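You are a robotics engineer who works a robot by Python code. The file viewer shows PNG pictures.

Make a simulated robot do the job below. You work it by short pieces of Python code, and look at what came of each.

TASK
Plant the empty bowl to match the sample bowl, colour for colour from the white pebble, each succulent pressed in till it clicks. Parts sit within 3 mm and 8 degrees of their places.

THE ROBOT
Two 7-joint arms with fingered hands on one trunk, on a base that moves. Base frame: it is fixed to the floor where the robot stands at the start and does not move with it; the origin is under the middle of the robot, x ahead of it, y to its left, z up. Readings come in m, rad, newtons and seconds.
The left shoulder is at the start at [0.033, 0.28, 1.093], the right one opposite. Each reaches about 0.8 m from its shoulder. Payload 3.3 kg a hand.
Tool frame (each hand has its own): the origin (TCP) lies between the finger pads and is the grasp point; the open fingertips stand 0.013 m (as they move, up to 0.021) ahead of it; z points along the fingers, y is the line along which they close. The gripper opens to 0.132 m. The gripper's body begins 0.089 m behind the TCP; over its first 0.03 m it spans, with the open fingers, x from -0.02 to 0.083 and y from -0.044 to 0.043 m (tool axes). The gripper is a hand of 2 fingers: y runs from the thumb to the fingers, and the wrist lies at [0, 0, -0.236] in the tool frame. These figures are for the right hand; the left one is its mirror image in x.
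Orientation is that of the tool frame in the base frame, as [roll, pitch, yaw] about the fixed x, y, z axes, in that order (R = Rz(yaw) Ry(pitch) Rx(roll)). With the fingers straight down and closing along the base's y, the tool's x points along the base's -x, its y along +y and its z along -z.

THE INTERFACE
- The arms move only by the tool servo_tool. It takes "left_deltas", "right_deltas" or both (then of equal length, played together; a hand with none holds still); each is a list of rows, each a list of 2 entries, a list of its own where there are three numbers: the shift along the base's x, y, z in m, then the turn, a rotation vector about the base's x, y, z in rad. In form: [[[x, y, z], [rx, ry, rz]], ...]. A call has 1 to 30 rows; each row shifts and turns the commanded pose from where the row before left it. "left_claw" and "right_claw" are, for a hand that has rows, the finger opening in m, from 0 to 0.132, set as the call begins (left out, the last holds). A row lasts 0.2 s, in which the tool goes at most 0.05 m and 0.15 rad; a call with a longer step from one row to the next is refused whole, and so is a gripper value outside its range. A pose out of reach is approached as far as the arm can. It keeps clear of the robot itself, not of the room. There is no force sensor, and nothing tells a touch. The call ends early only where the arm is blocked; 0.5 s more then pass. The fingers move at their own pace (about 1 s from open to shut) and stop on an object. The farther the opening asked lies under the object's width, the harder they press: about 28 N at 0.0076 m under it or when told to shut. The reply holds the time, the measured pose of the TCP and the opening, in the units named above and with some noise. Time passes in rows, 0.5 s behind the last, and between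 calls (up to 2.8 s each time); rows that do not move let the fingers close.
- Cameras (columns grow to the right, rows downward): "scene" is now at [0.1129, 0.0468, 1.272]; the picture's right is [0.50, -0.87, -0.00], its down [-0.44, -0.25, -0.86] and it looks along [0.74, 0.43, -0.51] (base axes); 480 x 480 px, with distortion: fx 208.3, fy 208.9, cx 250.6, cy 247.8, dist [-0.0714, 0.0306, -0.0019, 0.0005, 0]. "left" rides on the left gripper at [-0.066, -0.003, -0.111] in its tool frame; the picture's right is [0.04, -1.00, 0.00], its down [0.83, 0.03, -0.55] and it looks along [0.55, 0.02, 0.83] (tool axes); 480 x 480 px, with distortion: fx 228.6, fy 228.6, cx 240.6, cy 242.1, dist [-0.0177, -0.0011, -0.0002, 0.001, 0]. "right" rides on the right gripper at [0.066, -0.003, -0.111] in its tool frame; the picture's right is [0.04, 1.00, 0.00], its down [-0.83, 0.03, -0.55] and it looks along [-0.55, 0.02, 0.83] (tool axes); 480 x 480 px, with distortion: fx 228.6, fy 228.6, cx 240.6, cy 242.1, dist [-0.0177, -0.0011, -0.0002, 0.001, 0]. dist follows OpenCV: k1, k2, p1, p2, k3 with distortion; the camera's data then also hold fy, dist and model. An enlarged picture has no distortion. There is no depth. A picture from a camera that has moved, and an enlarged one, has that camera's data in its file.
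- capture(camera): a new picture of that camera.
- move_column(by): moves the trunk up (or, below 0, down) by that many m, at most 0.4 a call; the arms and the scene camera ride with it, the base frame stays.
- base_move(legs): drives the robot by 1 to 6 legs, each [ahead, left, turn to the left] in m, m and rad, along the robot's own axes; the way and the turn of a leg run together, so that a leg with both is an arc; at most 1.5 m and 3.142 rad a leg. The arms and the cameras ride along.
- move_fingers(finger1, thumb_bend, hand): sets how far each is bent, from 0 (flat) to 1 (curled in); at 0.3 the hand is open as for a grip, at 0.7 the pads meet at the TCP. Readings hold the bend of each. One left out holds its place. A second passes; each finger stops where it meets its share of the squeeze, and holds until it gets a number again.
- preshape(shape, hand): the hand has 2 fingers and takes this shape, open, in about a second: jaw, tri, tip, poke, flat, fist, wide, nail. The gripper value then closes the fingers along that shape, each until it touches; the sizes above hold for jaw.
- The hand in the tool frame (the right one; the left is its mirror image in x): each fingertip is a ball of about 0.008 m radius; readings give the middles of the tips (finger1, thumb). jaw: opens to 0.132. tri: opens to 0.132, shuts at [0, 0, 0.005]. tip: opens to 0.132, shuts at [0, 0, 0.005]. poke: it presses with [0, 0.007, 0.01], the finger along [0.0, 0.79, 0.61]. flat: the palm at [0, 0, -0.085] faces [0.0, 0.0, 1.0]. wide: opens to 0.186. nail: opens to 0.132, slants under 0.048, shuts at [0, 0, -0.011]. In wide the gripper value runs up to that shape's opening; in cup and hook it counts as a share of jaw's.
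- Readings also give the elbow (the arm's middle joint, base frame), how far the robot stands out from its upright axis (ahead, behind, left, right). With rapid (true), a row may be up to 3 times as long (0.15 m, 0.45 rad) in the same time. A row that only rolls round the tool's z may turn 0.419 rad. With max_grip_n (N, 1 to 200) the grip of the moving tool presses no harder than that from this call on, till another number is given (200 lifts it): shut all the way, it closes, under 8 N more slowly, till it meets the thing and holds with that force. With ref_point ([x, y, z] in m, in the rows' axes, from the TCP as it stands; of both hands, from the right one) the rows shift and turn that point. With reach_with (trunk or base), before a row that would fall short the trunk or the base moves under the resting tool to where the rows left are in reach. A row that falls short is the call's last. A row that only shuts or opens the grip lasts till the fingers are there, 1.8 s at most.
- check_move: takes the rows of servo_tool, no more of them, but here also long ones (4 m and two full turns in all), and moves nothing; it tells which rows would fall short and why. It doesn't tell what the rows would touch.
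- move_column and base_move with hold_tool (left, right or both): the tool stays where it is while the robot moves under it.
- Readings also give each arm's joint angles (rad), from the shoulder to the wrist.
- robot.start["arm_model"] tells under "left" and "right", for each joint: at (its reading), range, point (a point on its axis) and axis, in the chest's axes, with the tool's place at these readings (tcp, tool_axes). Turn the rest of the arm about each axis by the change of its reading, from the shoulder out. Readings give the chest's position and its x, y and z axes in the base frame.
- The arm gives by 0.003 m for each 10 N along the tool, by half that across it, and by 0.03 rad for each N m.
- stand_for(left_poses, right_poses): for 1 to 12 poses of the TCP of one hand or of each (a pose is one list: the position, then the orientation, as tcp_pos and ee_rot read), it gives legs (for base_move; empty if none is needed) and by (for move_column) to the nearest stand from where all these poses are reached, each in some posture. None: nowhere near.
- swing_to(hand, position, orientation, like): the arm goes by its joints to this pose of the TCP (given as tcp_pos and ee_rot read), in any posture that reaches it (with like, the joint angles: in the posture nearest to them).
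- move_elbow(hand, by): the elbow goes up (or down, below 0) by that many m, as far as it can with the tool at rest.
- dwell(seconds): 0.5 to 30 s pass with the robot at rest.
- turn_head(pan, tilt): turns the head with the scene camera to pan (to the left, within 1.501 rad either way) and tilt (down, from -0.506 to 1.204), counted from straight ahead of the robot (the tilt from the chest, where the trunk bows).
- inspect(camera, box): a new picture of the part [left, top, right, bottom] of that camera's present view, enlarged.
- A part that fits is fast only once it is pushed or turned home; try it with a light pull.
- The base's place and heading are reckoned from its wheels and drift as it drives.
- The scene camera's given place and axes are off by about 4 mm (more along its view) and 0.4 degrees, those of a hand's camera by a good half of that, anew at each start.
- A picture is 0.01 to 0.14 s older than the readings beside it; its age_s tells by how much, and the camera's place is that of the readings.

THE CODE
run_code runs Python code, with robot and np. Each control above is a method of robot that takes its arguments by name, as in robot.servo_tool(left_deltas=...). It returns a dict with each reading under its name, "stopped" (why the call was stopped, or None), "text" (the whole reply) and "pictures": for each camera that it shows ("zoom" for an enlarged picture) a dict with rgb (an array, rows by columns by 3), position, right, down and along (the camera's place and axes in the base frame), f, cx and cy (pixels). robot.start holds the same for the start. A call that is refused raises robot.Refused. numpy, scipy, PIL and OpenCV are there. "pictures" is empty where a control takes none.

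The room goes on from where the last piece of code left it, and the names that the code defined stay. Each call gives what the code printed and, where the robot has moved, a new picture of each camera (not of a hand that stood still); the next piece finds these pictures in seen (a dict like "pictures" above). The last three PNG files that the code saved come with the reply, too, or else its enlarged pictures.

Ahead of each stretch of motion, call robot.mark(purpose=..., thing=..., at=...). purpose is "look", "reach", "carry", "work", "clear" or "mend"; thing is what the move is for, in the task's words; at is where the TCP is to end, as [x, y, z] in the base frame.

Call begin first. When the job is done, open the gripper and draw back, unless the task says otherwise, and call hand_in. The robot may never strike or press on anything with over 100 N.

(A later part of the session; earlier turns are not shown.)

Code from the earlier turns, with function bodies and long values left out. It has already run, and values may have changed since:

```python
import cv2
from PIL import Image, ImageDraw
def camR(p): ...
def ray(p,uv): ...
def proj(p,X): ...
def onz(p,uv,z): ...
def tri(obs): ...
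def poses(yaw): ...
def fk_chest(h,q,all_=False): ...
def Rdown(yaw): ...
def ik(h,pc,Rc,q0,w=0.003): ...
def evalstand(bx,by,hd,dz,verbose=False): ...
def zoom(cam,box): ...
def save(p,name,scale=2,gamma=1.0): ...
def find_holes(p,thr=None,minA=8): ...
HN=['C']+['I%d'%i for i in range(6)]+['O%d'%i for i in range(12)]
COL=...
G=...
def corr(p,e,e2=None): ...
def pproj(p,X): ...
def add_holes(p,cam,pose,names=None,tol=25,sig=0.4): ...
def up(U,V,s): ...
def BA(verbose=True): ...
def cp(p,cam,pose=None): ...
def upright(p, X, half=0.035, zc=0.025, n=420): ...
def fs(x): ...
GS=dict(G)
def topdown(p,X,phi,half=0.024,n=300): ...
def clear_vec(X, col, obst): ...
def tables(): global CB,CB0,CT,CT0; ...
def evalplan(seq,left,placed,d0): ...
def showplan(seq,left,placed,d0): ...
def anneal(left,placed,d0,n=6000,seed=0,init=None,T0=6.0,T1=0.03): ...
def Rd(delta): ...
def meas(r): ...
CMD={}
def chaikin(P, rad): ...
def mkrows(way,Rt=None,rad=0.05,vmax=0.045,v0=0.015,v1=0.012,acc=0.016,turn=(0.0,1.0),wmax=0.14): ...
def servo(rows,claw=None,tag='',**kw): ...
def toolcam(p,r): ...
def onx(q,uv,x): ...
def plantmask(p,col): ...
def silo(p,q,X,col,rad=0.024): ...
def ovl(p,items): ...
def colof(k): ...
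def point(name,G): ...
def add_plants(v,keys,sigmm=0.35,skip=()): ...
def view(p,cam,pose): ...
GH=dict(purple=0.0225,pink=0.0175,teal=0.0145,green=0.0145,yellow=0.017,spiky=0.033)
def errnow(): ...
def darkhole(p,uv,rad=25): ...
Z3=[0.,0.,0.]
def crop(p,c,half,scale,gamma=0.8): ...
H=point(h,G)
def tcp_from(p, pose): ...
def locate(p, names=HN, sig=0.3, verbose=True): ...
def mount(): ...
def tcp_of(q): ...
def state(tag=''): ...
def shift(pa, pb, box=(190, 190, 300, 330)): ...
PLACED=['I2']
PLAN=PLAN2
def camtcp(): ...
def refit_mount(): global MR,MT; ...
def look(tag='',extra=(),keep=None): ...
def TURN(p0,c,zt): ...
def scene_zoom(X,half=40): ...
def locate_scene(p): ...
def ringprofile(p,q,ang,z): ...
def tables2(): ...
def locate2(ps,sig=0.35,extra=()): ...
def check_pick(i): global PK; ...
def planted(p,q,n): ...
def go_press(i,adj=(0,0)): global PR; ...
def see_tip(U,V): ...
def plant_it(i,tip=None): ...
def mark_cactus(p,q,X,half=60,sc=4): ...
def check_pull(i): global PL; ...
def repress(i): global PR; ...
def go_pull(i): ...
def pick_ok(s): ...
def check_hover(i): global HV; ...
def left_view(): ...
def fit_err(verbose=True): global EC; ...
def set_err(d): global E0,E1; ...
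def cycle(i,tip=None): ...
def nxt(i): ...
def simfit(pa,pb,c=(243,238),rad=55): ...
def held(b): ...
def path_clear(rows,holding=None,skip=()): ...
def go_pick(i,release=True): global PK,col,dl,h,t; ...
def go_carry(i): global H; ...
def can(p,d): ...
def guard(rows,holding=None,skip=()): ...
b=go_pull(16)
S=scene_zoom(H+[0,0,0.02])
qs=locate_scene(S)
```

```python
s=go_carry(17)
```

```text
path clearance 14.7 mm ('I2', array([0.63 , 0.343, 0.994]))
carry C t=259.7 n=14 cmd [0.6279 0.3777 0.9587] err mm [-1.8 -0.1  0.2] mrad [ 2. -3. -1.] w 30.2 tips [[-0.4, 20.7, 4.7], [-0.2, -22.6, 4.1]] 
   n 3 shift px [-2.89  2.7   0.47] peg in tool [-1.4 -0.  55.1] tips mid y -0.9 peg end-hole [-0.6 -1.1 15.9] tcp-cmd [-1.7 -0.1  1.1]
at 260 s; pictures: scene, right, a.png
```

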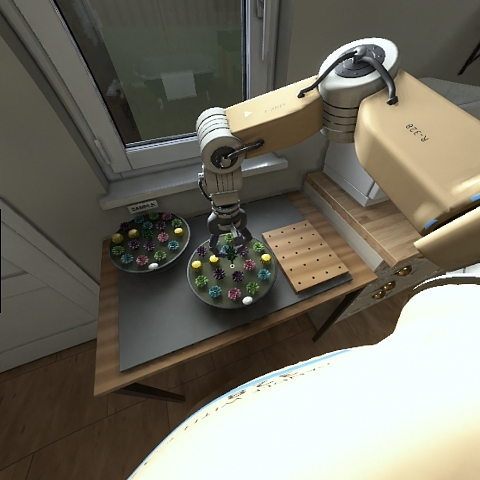

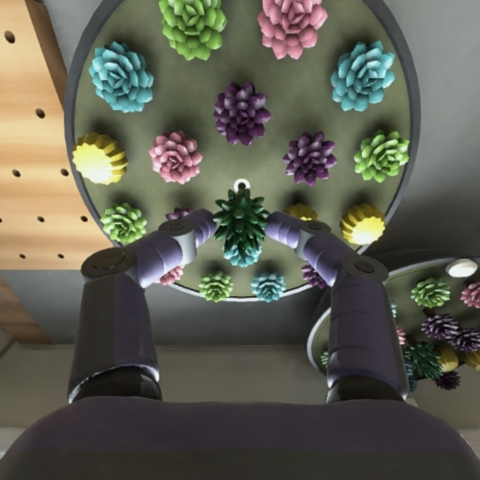

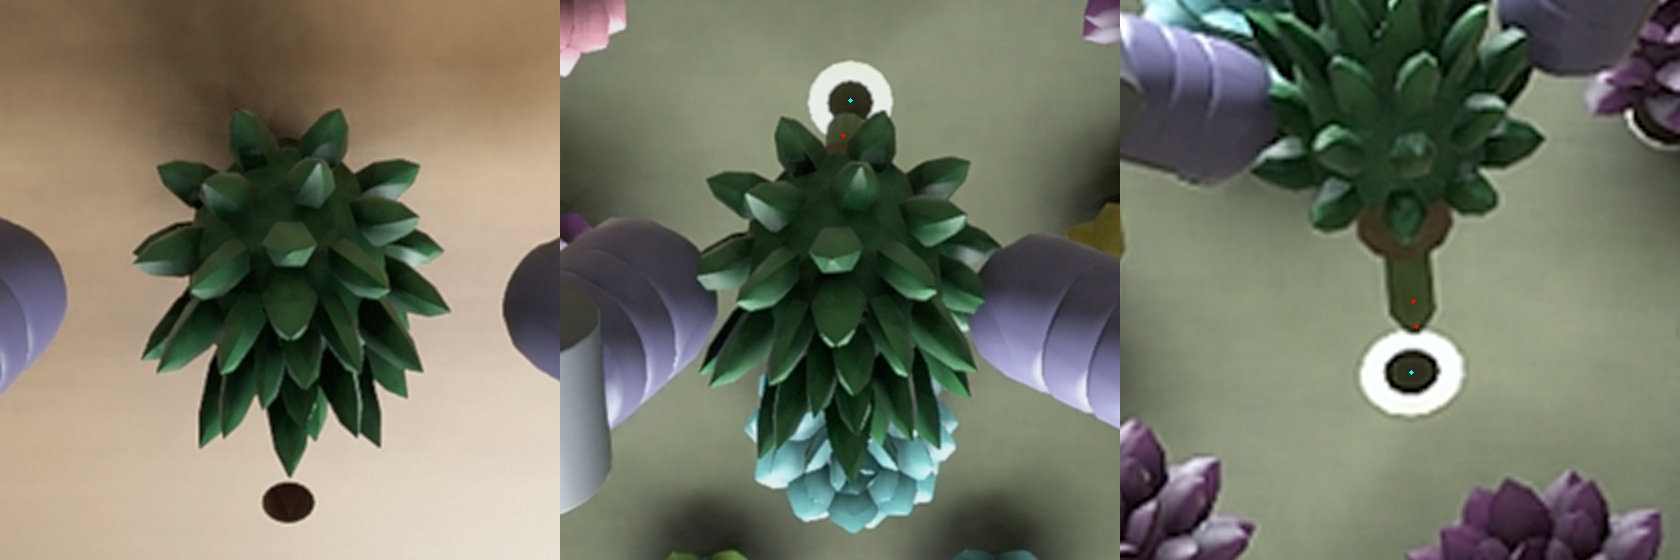

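```python
see_tip(1414,333)
a=go_press(17)
if -0.003<a['plant']<0.002:
    b=go_pull(17);print('held',held(b))
```

```text
peg corrected by [-0.7  0.4 -0.2] peg end-hole [-1.3 -0.8 15.6]
press C t=261.8 n=9 cmd [0.6288 0.3784 0.924 ] err mm [ 0.3 -0.5  1.3] mrad [-1. -1. -1.] w 30.3 tips [[0.2, 20.4, 4.3], [0.0, -21.9, 4.2]] 
   n 3 tcp above seat -1.0  tcp-cmd 1.2  plant above seat -0.6 shift [1.57 0.93 0.94] foot-hole xy [ 0.3 -0.1]
pull C t=263.5 n=6 cmd [0.6288 0.3784 0.9285] err mm [-1.6 -0.3 -0.3] mrad [ 2. -3. -1.] w 31.1 tips [[0.7, 22.4, 6.2], [-0.2, -23.6, 5.0]] 
   n 3 hand moved (tool) [-0.2 -0.7 -2.7] tcp-cmd -0.6  plant rose 0.7 shift [ 4.01 -6.83  0.92]
   plant receded 3.2 mm
held True
at 263 s; pictures: scene, right, b.png
```

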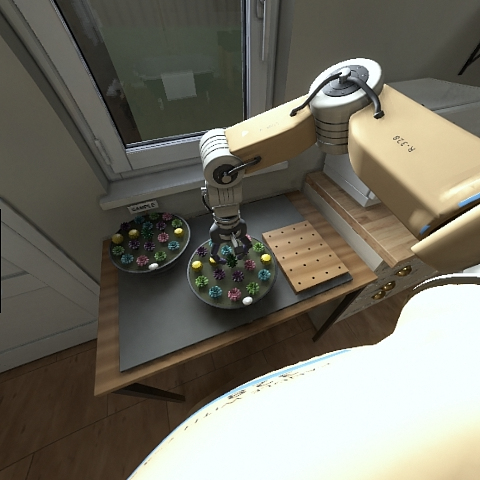

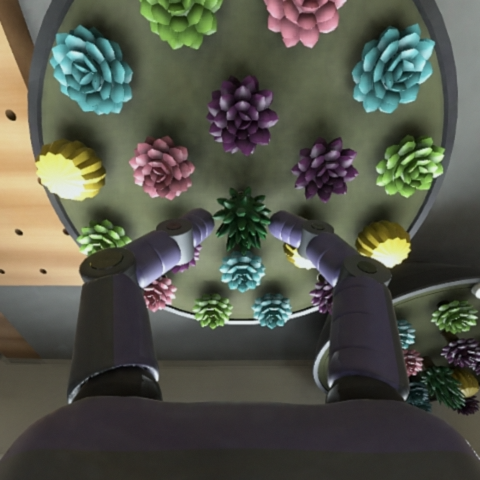

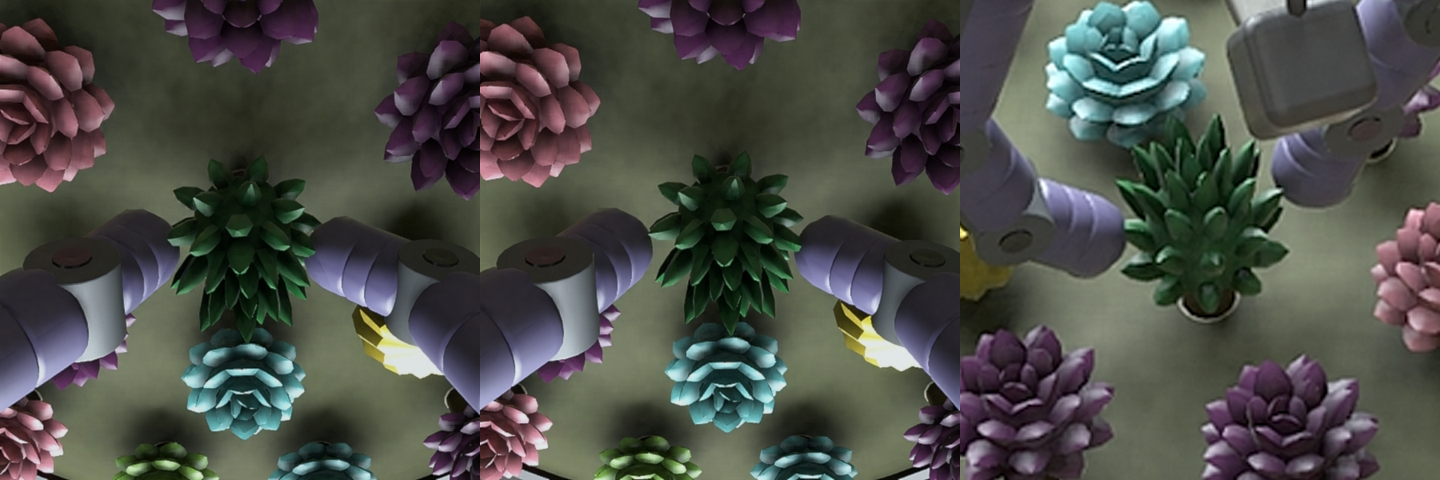

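```python
p0=CMD['p'].copy();end=np.array([0.56,0.19,1.07])
robot.mark(purpose='clear',thing='dark green centre succulent',at=[float(v) for v in end])
servo([[Z3,Z3]]+mkrows([[p0[0],p0[1],0.995]],v0=0.012,v1=0.03),claw=0.043,tag='open and rise');PLACED.append('C')
rows=mkrows([[p0[0],p0[1],1.05],end],rad=[(0.055,0.08)],v0=0.025)
print(robot.check_move(right_deltas=rows)['text'].split('\n')[0])
servo(rows,claw=0.11,max_grip_n=200,tag='draw back')
Fb=scene_zoom(point('C',G)+[0,0,0.02],52);Fs=scene_zoom(point('C',GS)+[0,0,0.02],46)
save(np.hstack([Fs['rgb'],Fb['rgb']]),'a.png',1.8,0.75)
```

```text
open and rise t=265.4 n=4 cmd [0.6288 0.3784 0.995 ] err mm [ 0.2 -0.8  1.7] mrad [ 2. -3. -1.] w 43.9 tips [[-0.3, 30.0, 5.2], [1.3, -30.1, 5.2]] 
every row is in reach
draw back t=267.3 n=7 cmd [0.56 0.19 1.07] err mm [-1.  -1.4 -0.3] mrad [ 3. -3. -1.] w 109.5 tips [[-0.2, 63.1, 5.2], [-0.3, -63.6, 5.3]]
at 267 s; pictures: scene, right, a.png
```

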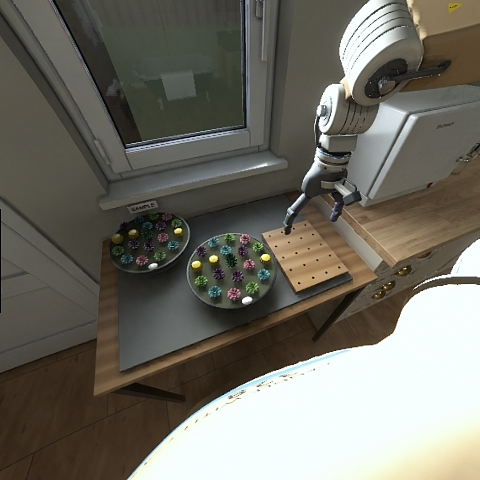

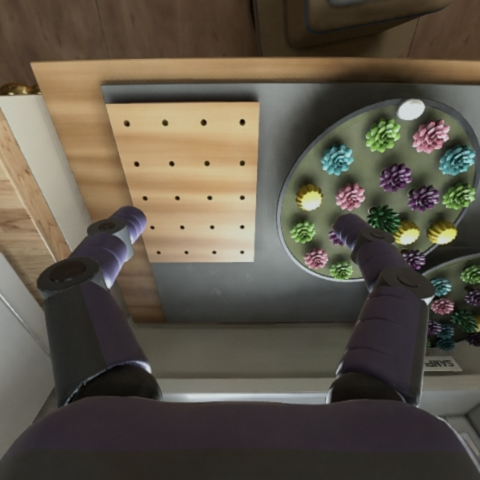

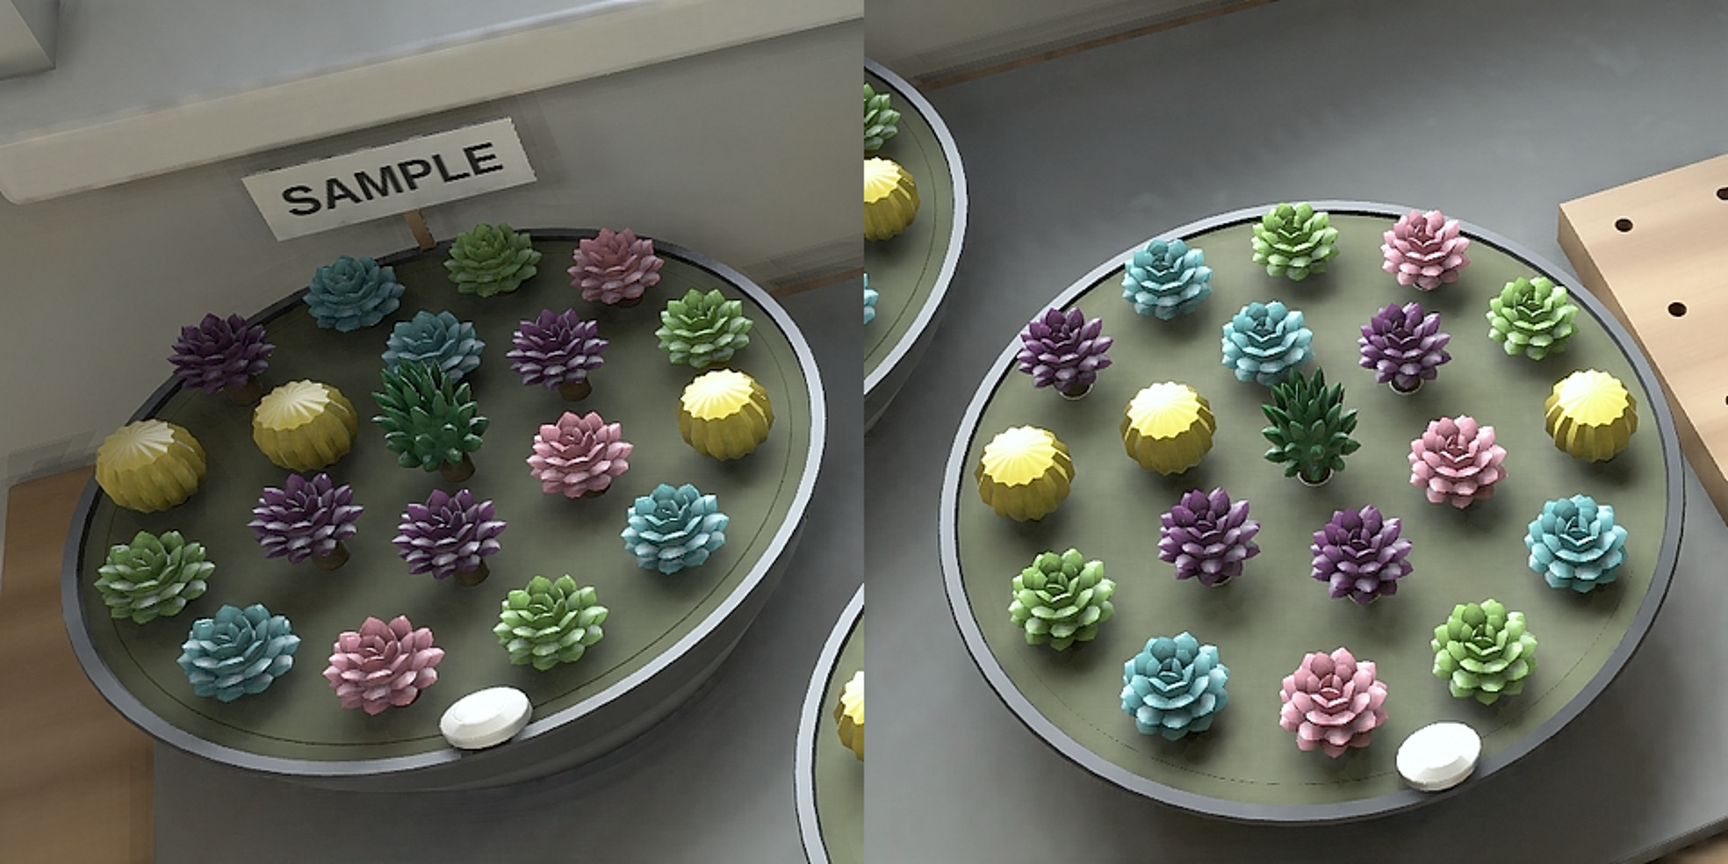

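```python
qs=locate_scene(Fb)
Fr=zoom('right',[270,85,480,295]);Fr2=zoom('right',[90,85,290,285]);e,obs=locate2([Fr2]);qr=corr(cp(Fr,'right'),e)
_pm=plantmask
def plantmask(p,col):
    im=cv2.GaussianBlur(p['rgb'],(0,0),0.8).astype(float)+1;s=im.sum(2);r,g,b=(im[...,i]/s for i in range(3))
    if col=='green': return (g>r+0.055)&(g>b+0.13)
    if col=='spiky': return (g>r+0.10)&(g>b+0.06)
    if col=='yellow': return ((r>b+0.2)&(r>g-0.015))|(s>640)
    return _pm(p,col)
hz=dict(purple=G['h_purple'],pink=G['h_pink'],teal=G['h_teal'],green=G['h_green'],yellow=0.0168,spiky=0.030)
it=[];it2=[]
for n in HN:
    X=point(n,G)+[0,0,hz[COL[n]]];a_=silo(Fb,qs,X,COL[n],0.021 if n!='C' else 0.026);b_=silo(Fr,qr,X,COL[n],0.021)
    line='%-4s%-7s'%(n,COL[n])
    if a_: it.append((a_[0],a_[2]));line+=' head cam xy mm %s r %.1f'%(np.round((onz(qs,a_[0],X[2])-X)[:2]*1000,1),a_[1]*1000)
    if a_ and b_ and b_[1]>0.0145: it2.append((b_[0],b_[2]));line+='  two cams xyz mm %s r %.1f'%(np.round((tri([(qs,a_[0]),(qr,b_[0])])[0]-X)*1000,1),b_[1]*1000)
    print(line)
save(np.hstack([ovl(Fb,it),ovl(Fr,it2)]),'a.png',1.7,0.8)
ims=[upright(qs,point(n,G),half=0.03,n=260) for n in HN]+[np.zeros((260,260,3),np.uint8)]
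Image.fromarray(np.vstack([np.hstack(ims[k:k+5]) for k in range(0,20,5)])).save('b.png')
```

```text
C   spiky   head cam xy mm [-0.4  0.4] r 16.7  two cams xyz mm [-0.3  0.3 -0.8] r 16.5
I0  purple  head cam xy mm [ 0.1 -0. ] r 15.7  two cams xyz mm [ 0.3 -0.1 -0.4] r 15.4
I1  pink    head cam xy mm [0.  0.3] r 15.7  two cams xyz mm [ 0.4  0.1 -1. ] r 16.0
I2  purple  head cam xy mm [ 0.2 -0. ] r 15.2  two cams xyz mm [-5.   0.7  3.8] r 16.0
I3  teal    head cam xy mm [-0.1 -0.1] r 16.6
I4  yellow  head cam xy mm [-0.5 -0.2] r 16.3
I5  purple  head cam xy mm [0.2 0.1] r 15.5  two cams xyz mm [ 0.5  0.1 -0. ] r 15.1
O0  green   head cam xy mm [-0.4 -0. ] r 16.1  two cams xyz mm [-0.  -0.2 -0.8] r 16.4
O1  teal    head cam xy mm [-0.2 -0.1] r 17.0  two cams xyz mm [ 0.3 -0.3 -0.8] r 17.2
O2  yellow  head cam xy mm [-0.3 -0.3] r 16.2
O3  green   head cam xy mm [-0.4 -0.6] r 15.4  two cams xyz mm [-0.6 -0.4  0.4] r 16.3
O4  pink    head cam xy mm [-0.5 -0.2] r 15.5  two cams xyz mm [-0.2 -0.2 -0. ] r 15.7
O5  green   head cam xy mm [-0.4 -0.3] r 15.0  two cams xyz mm [-0.2 -0.3 -0.1] r 15.2
O6  teal    head cam xy mm [ 0.3 -0. ] r 16.6
O7  purple  head cam xy mm [0.1 0.1] r 15.0
O8  yellow  head cam xy mm [-0.2 -0.4] r 16.3  two cams xyz mm [-0.9 -0.5 -0.3] r 15.0
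O9  green   head cam xy mm [-0.6  0.2] r 16.4  two cams xyz mm [-0.1  0.3 -0.2] r 15.7
O10 teal    head cam xy mm [-0.3 -0.2] r 17.0  two cams xyz mm [ 0.  -0.1  0.1] r 16.5
O11 pink    head cam xy mm [-0.1 -0. ] r 16.0  two cams xyz mm [ 0.3 -0.  -0.6] r 15.7
at 267 s; pictures: a.png, b.png
```

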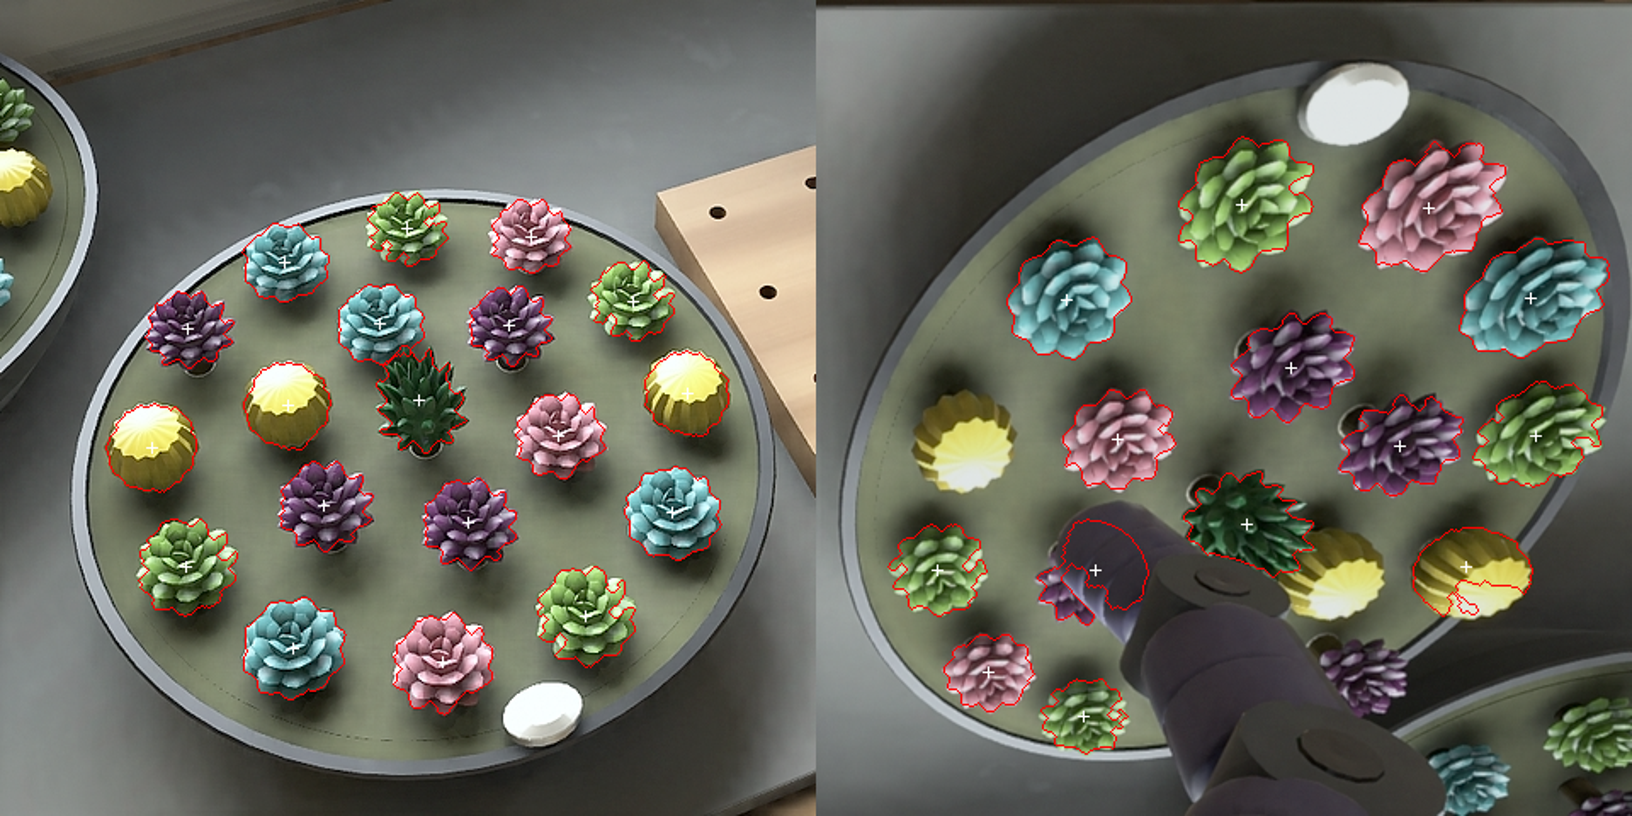

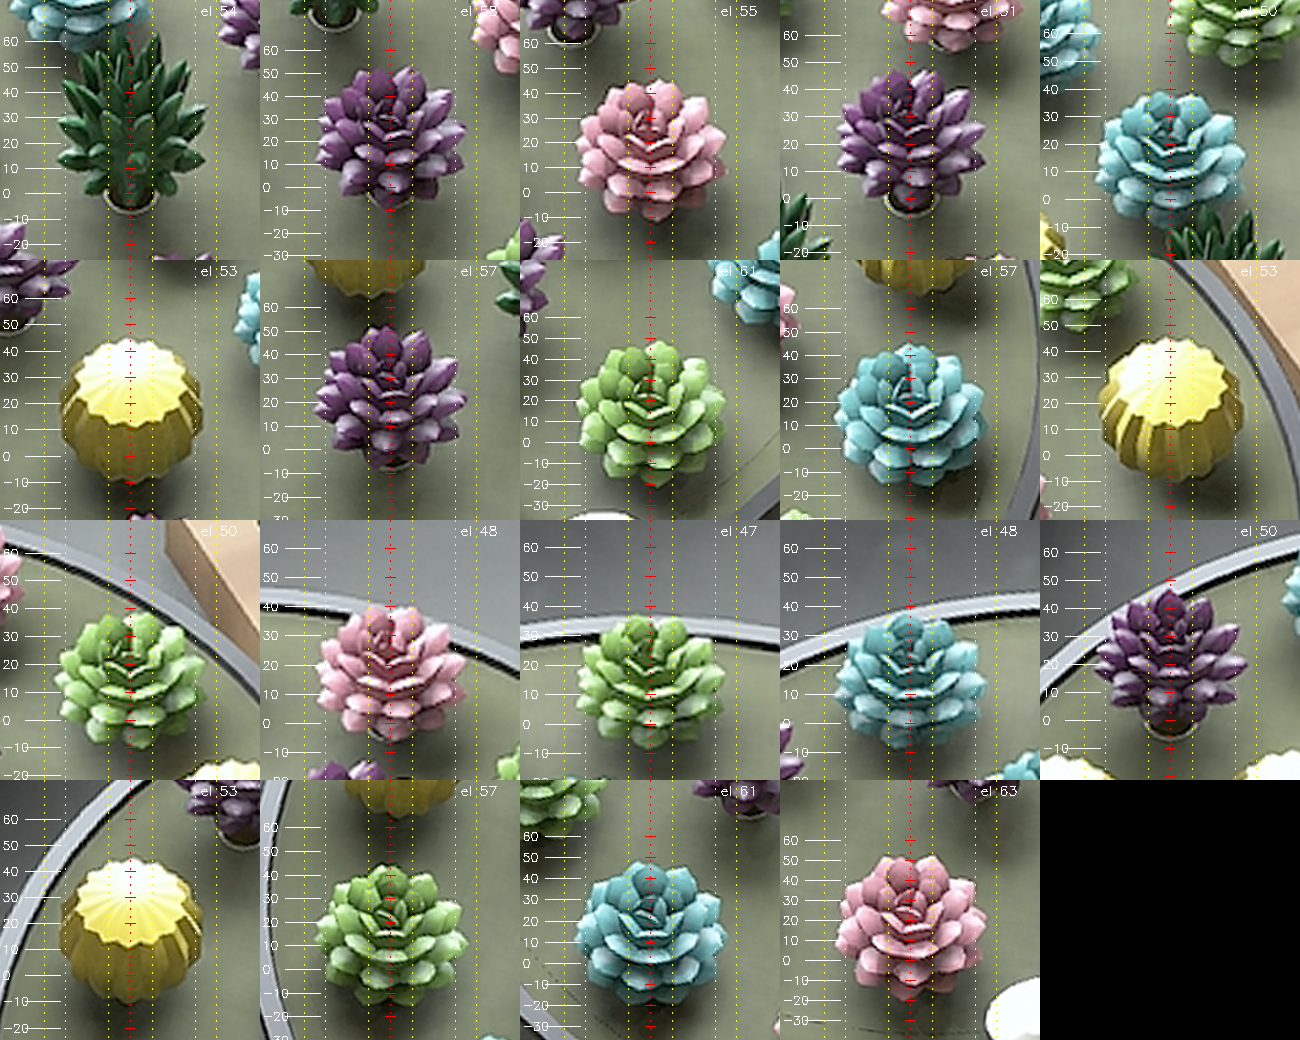

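Request:
hand_in()

```text
Handed in.
```

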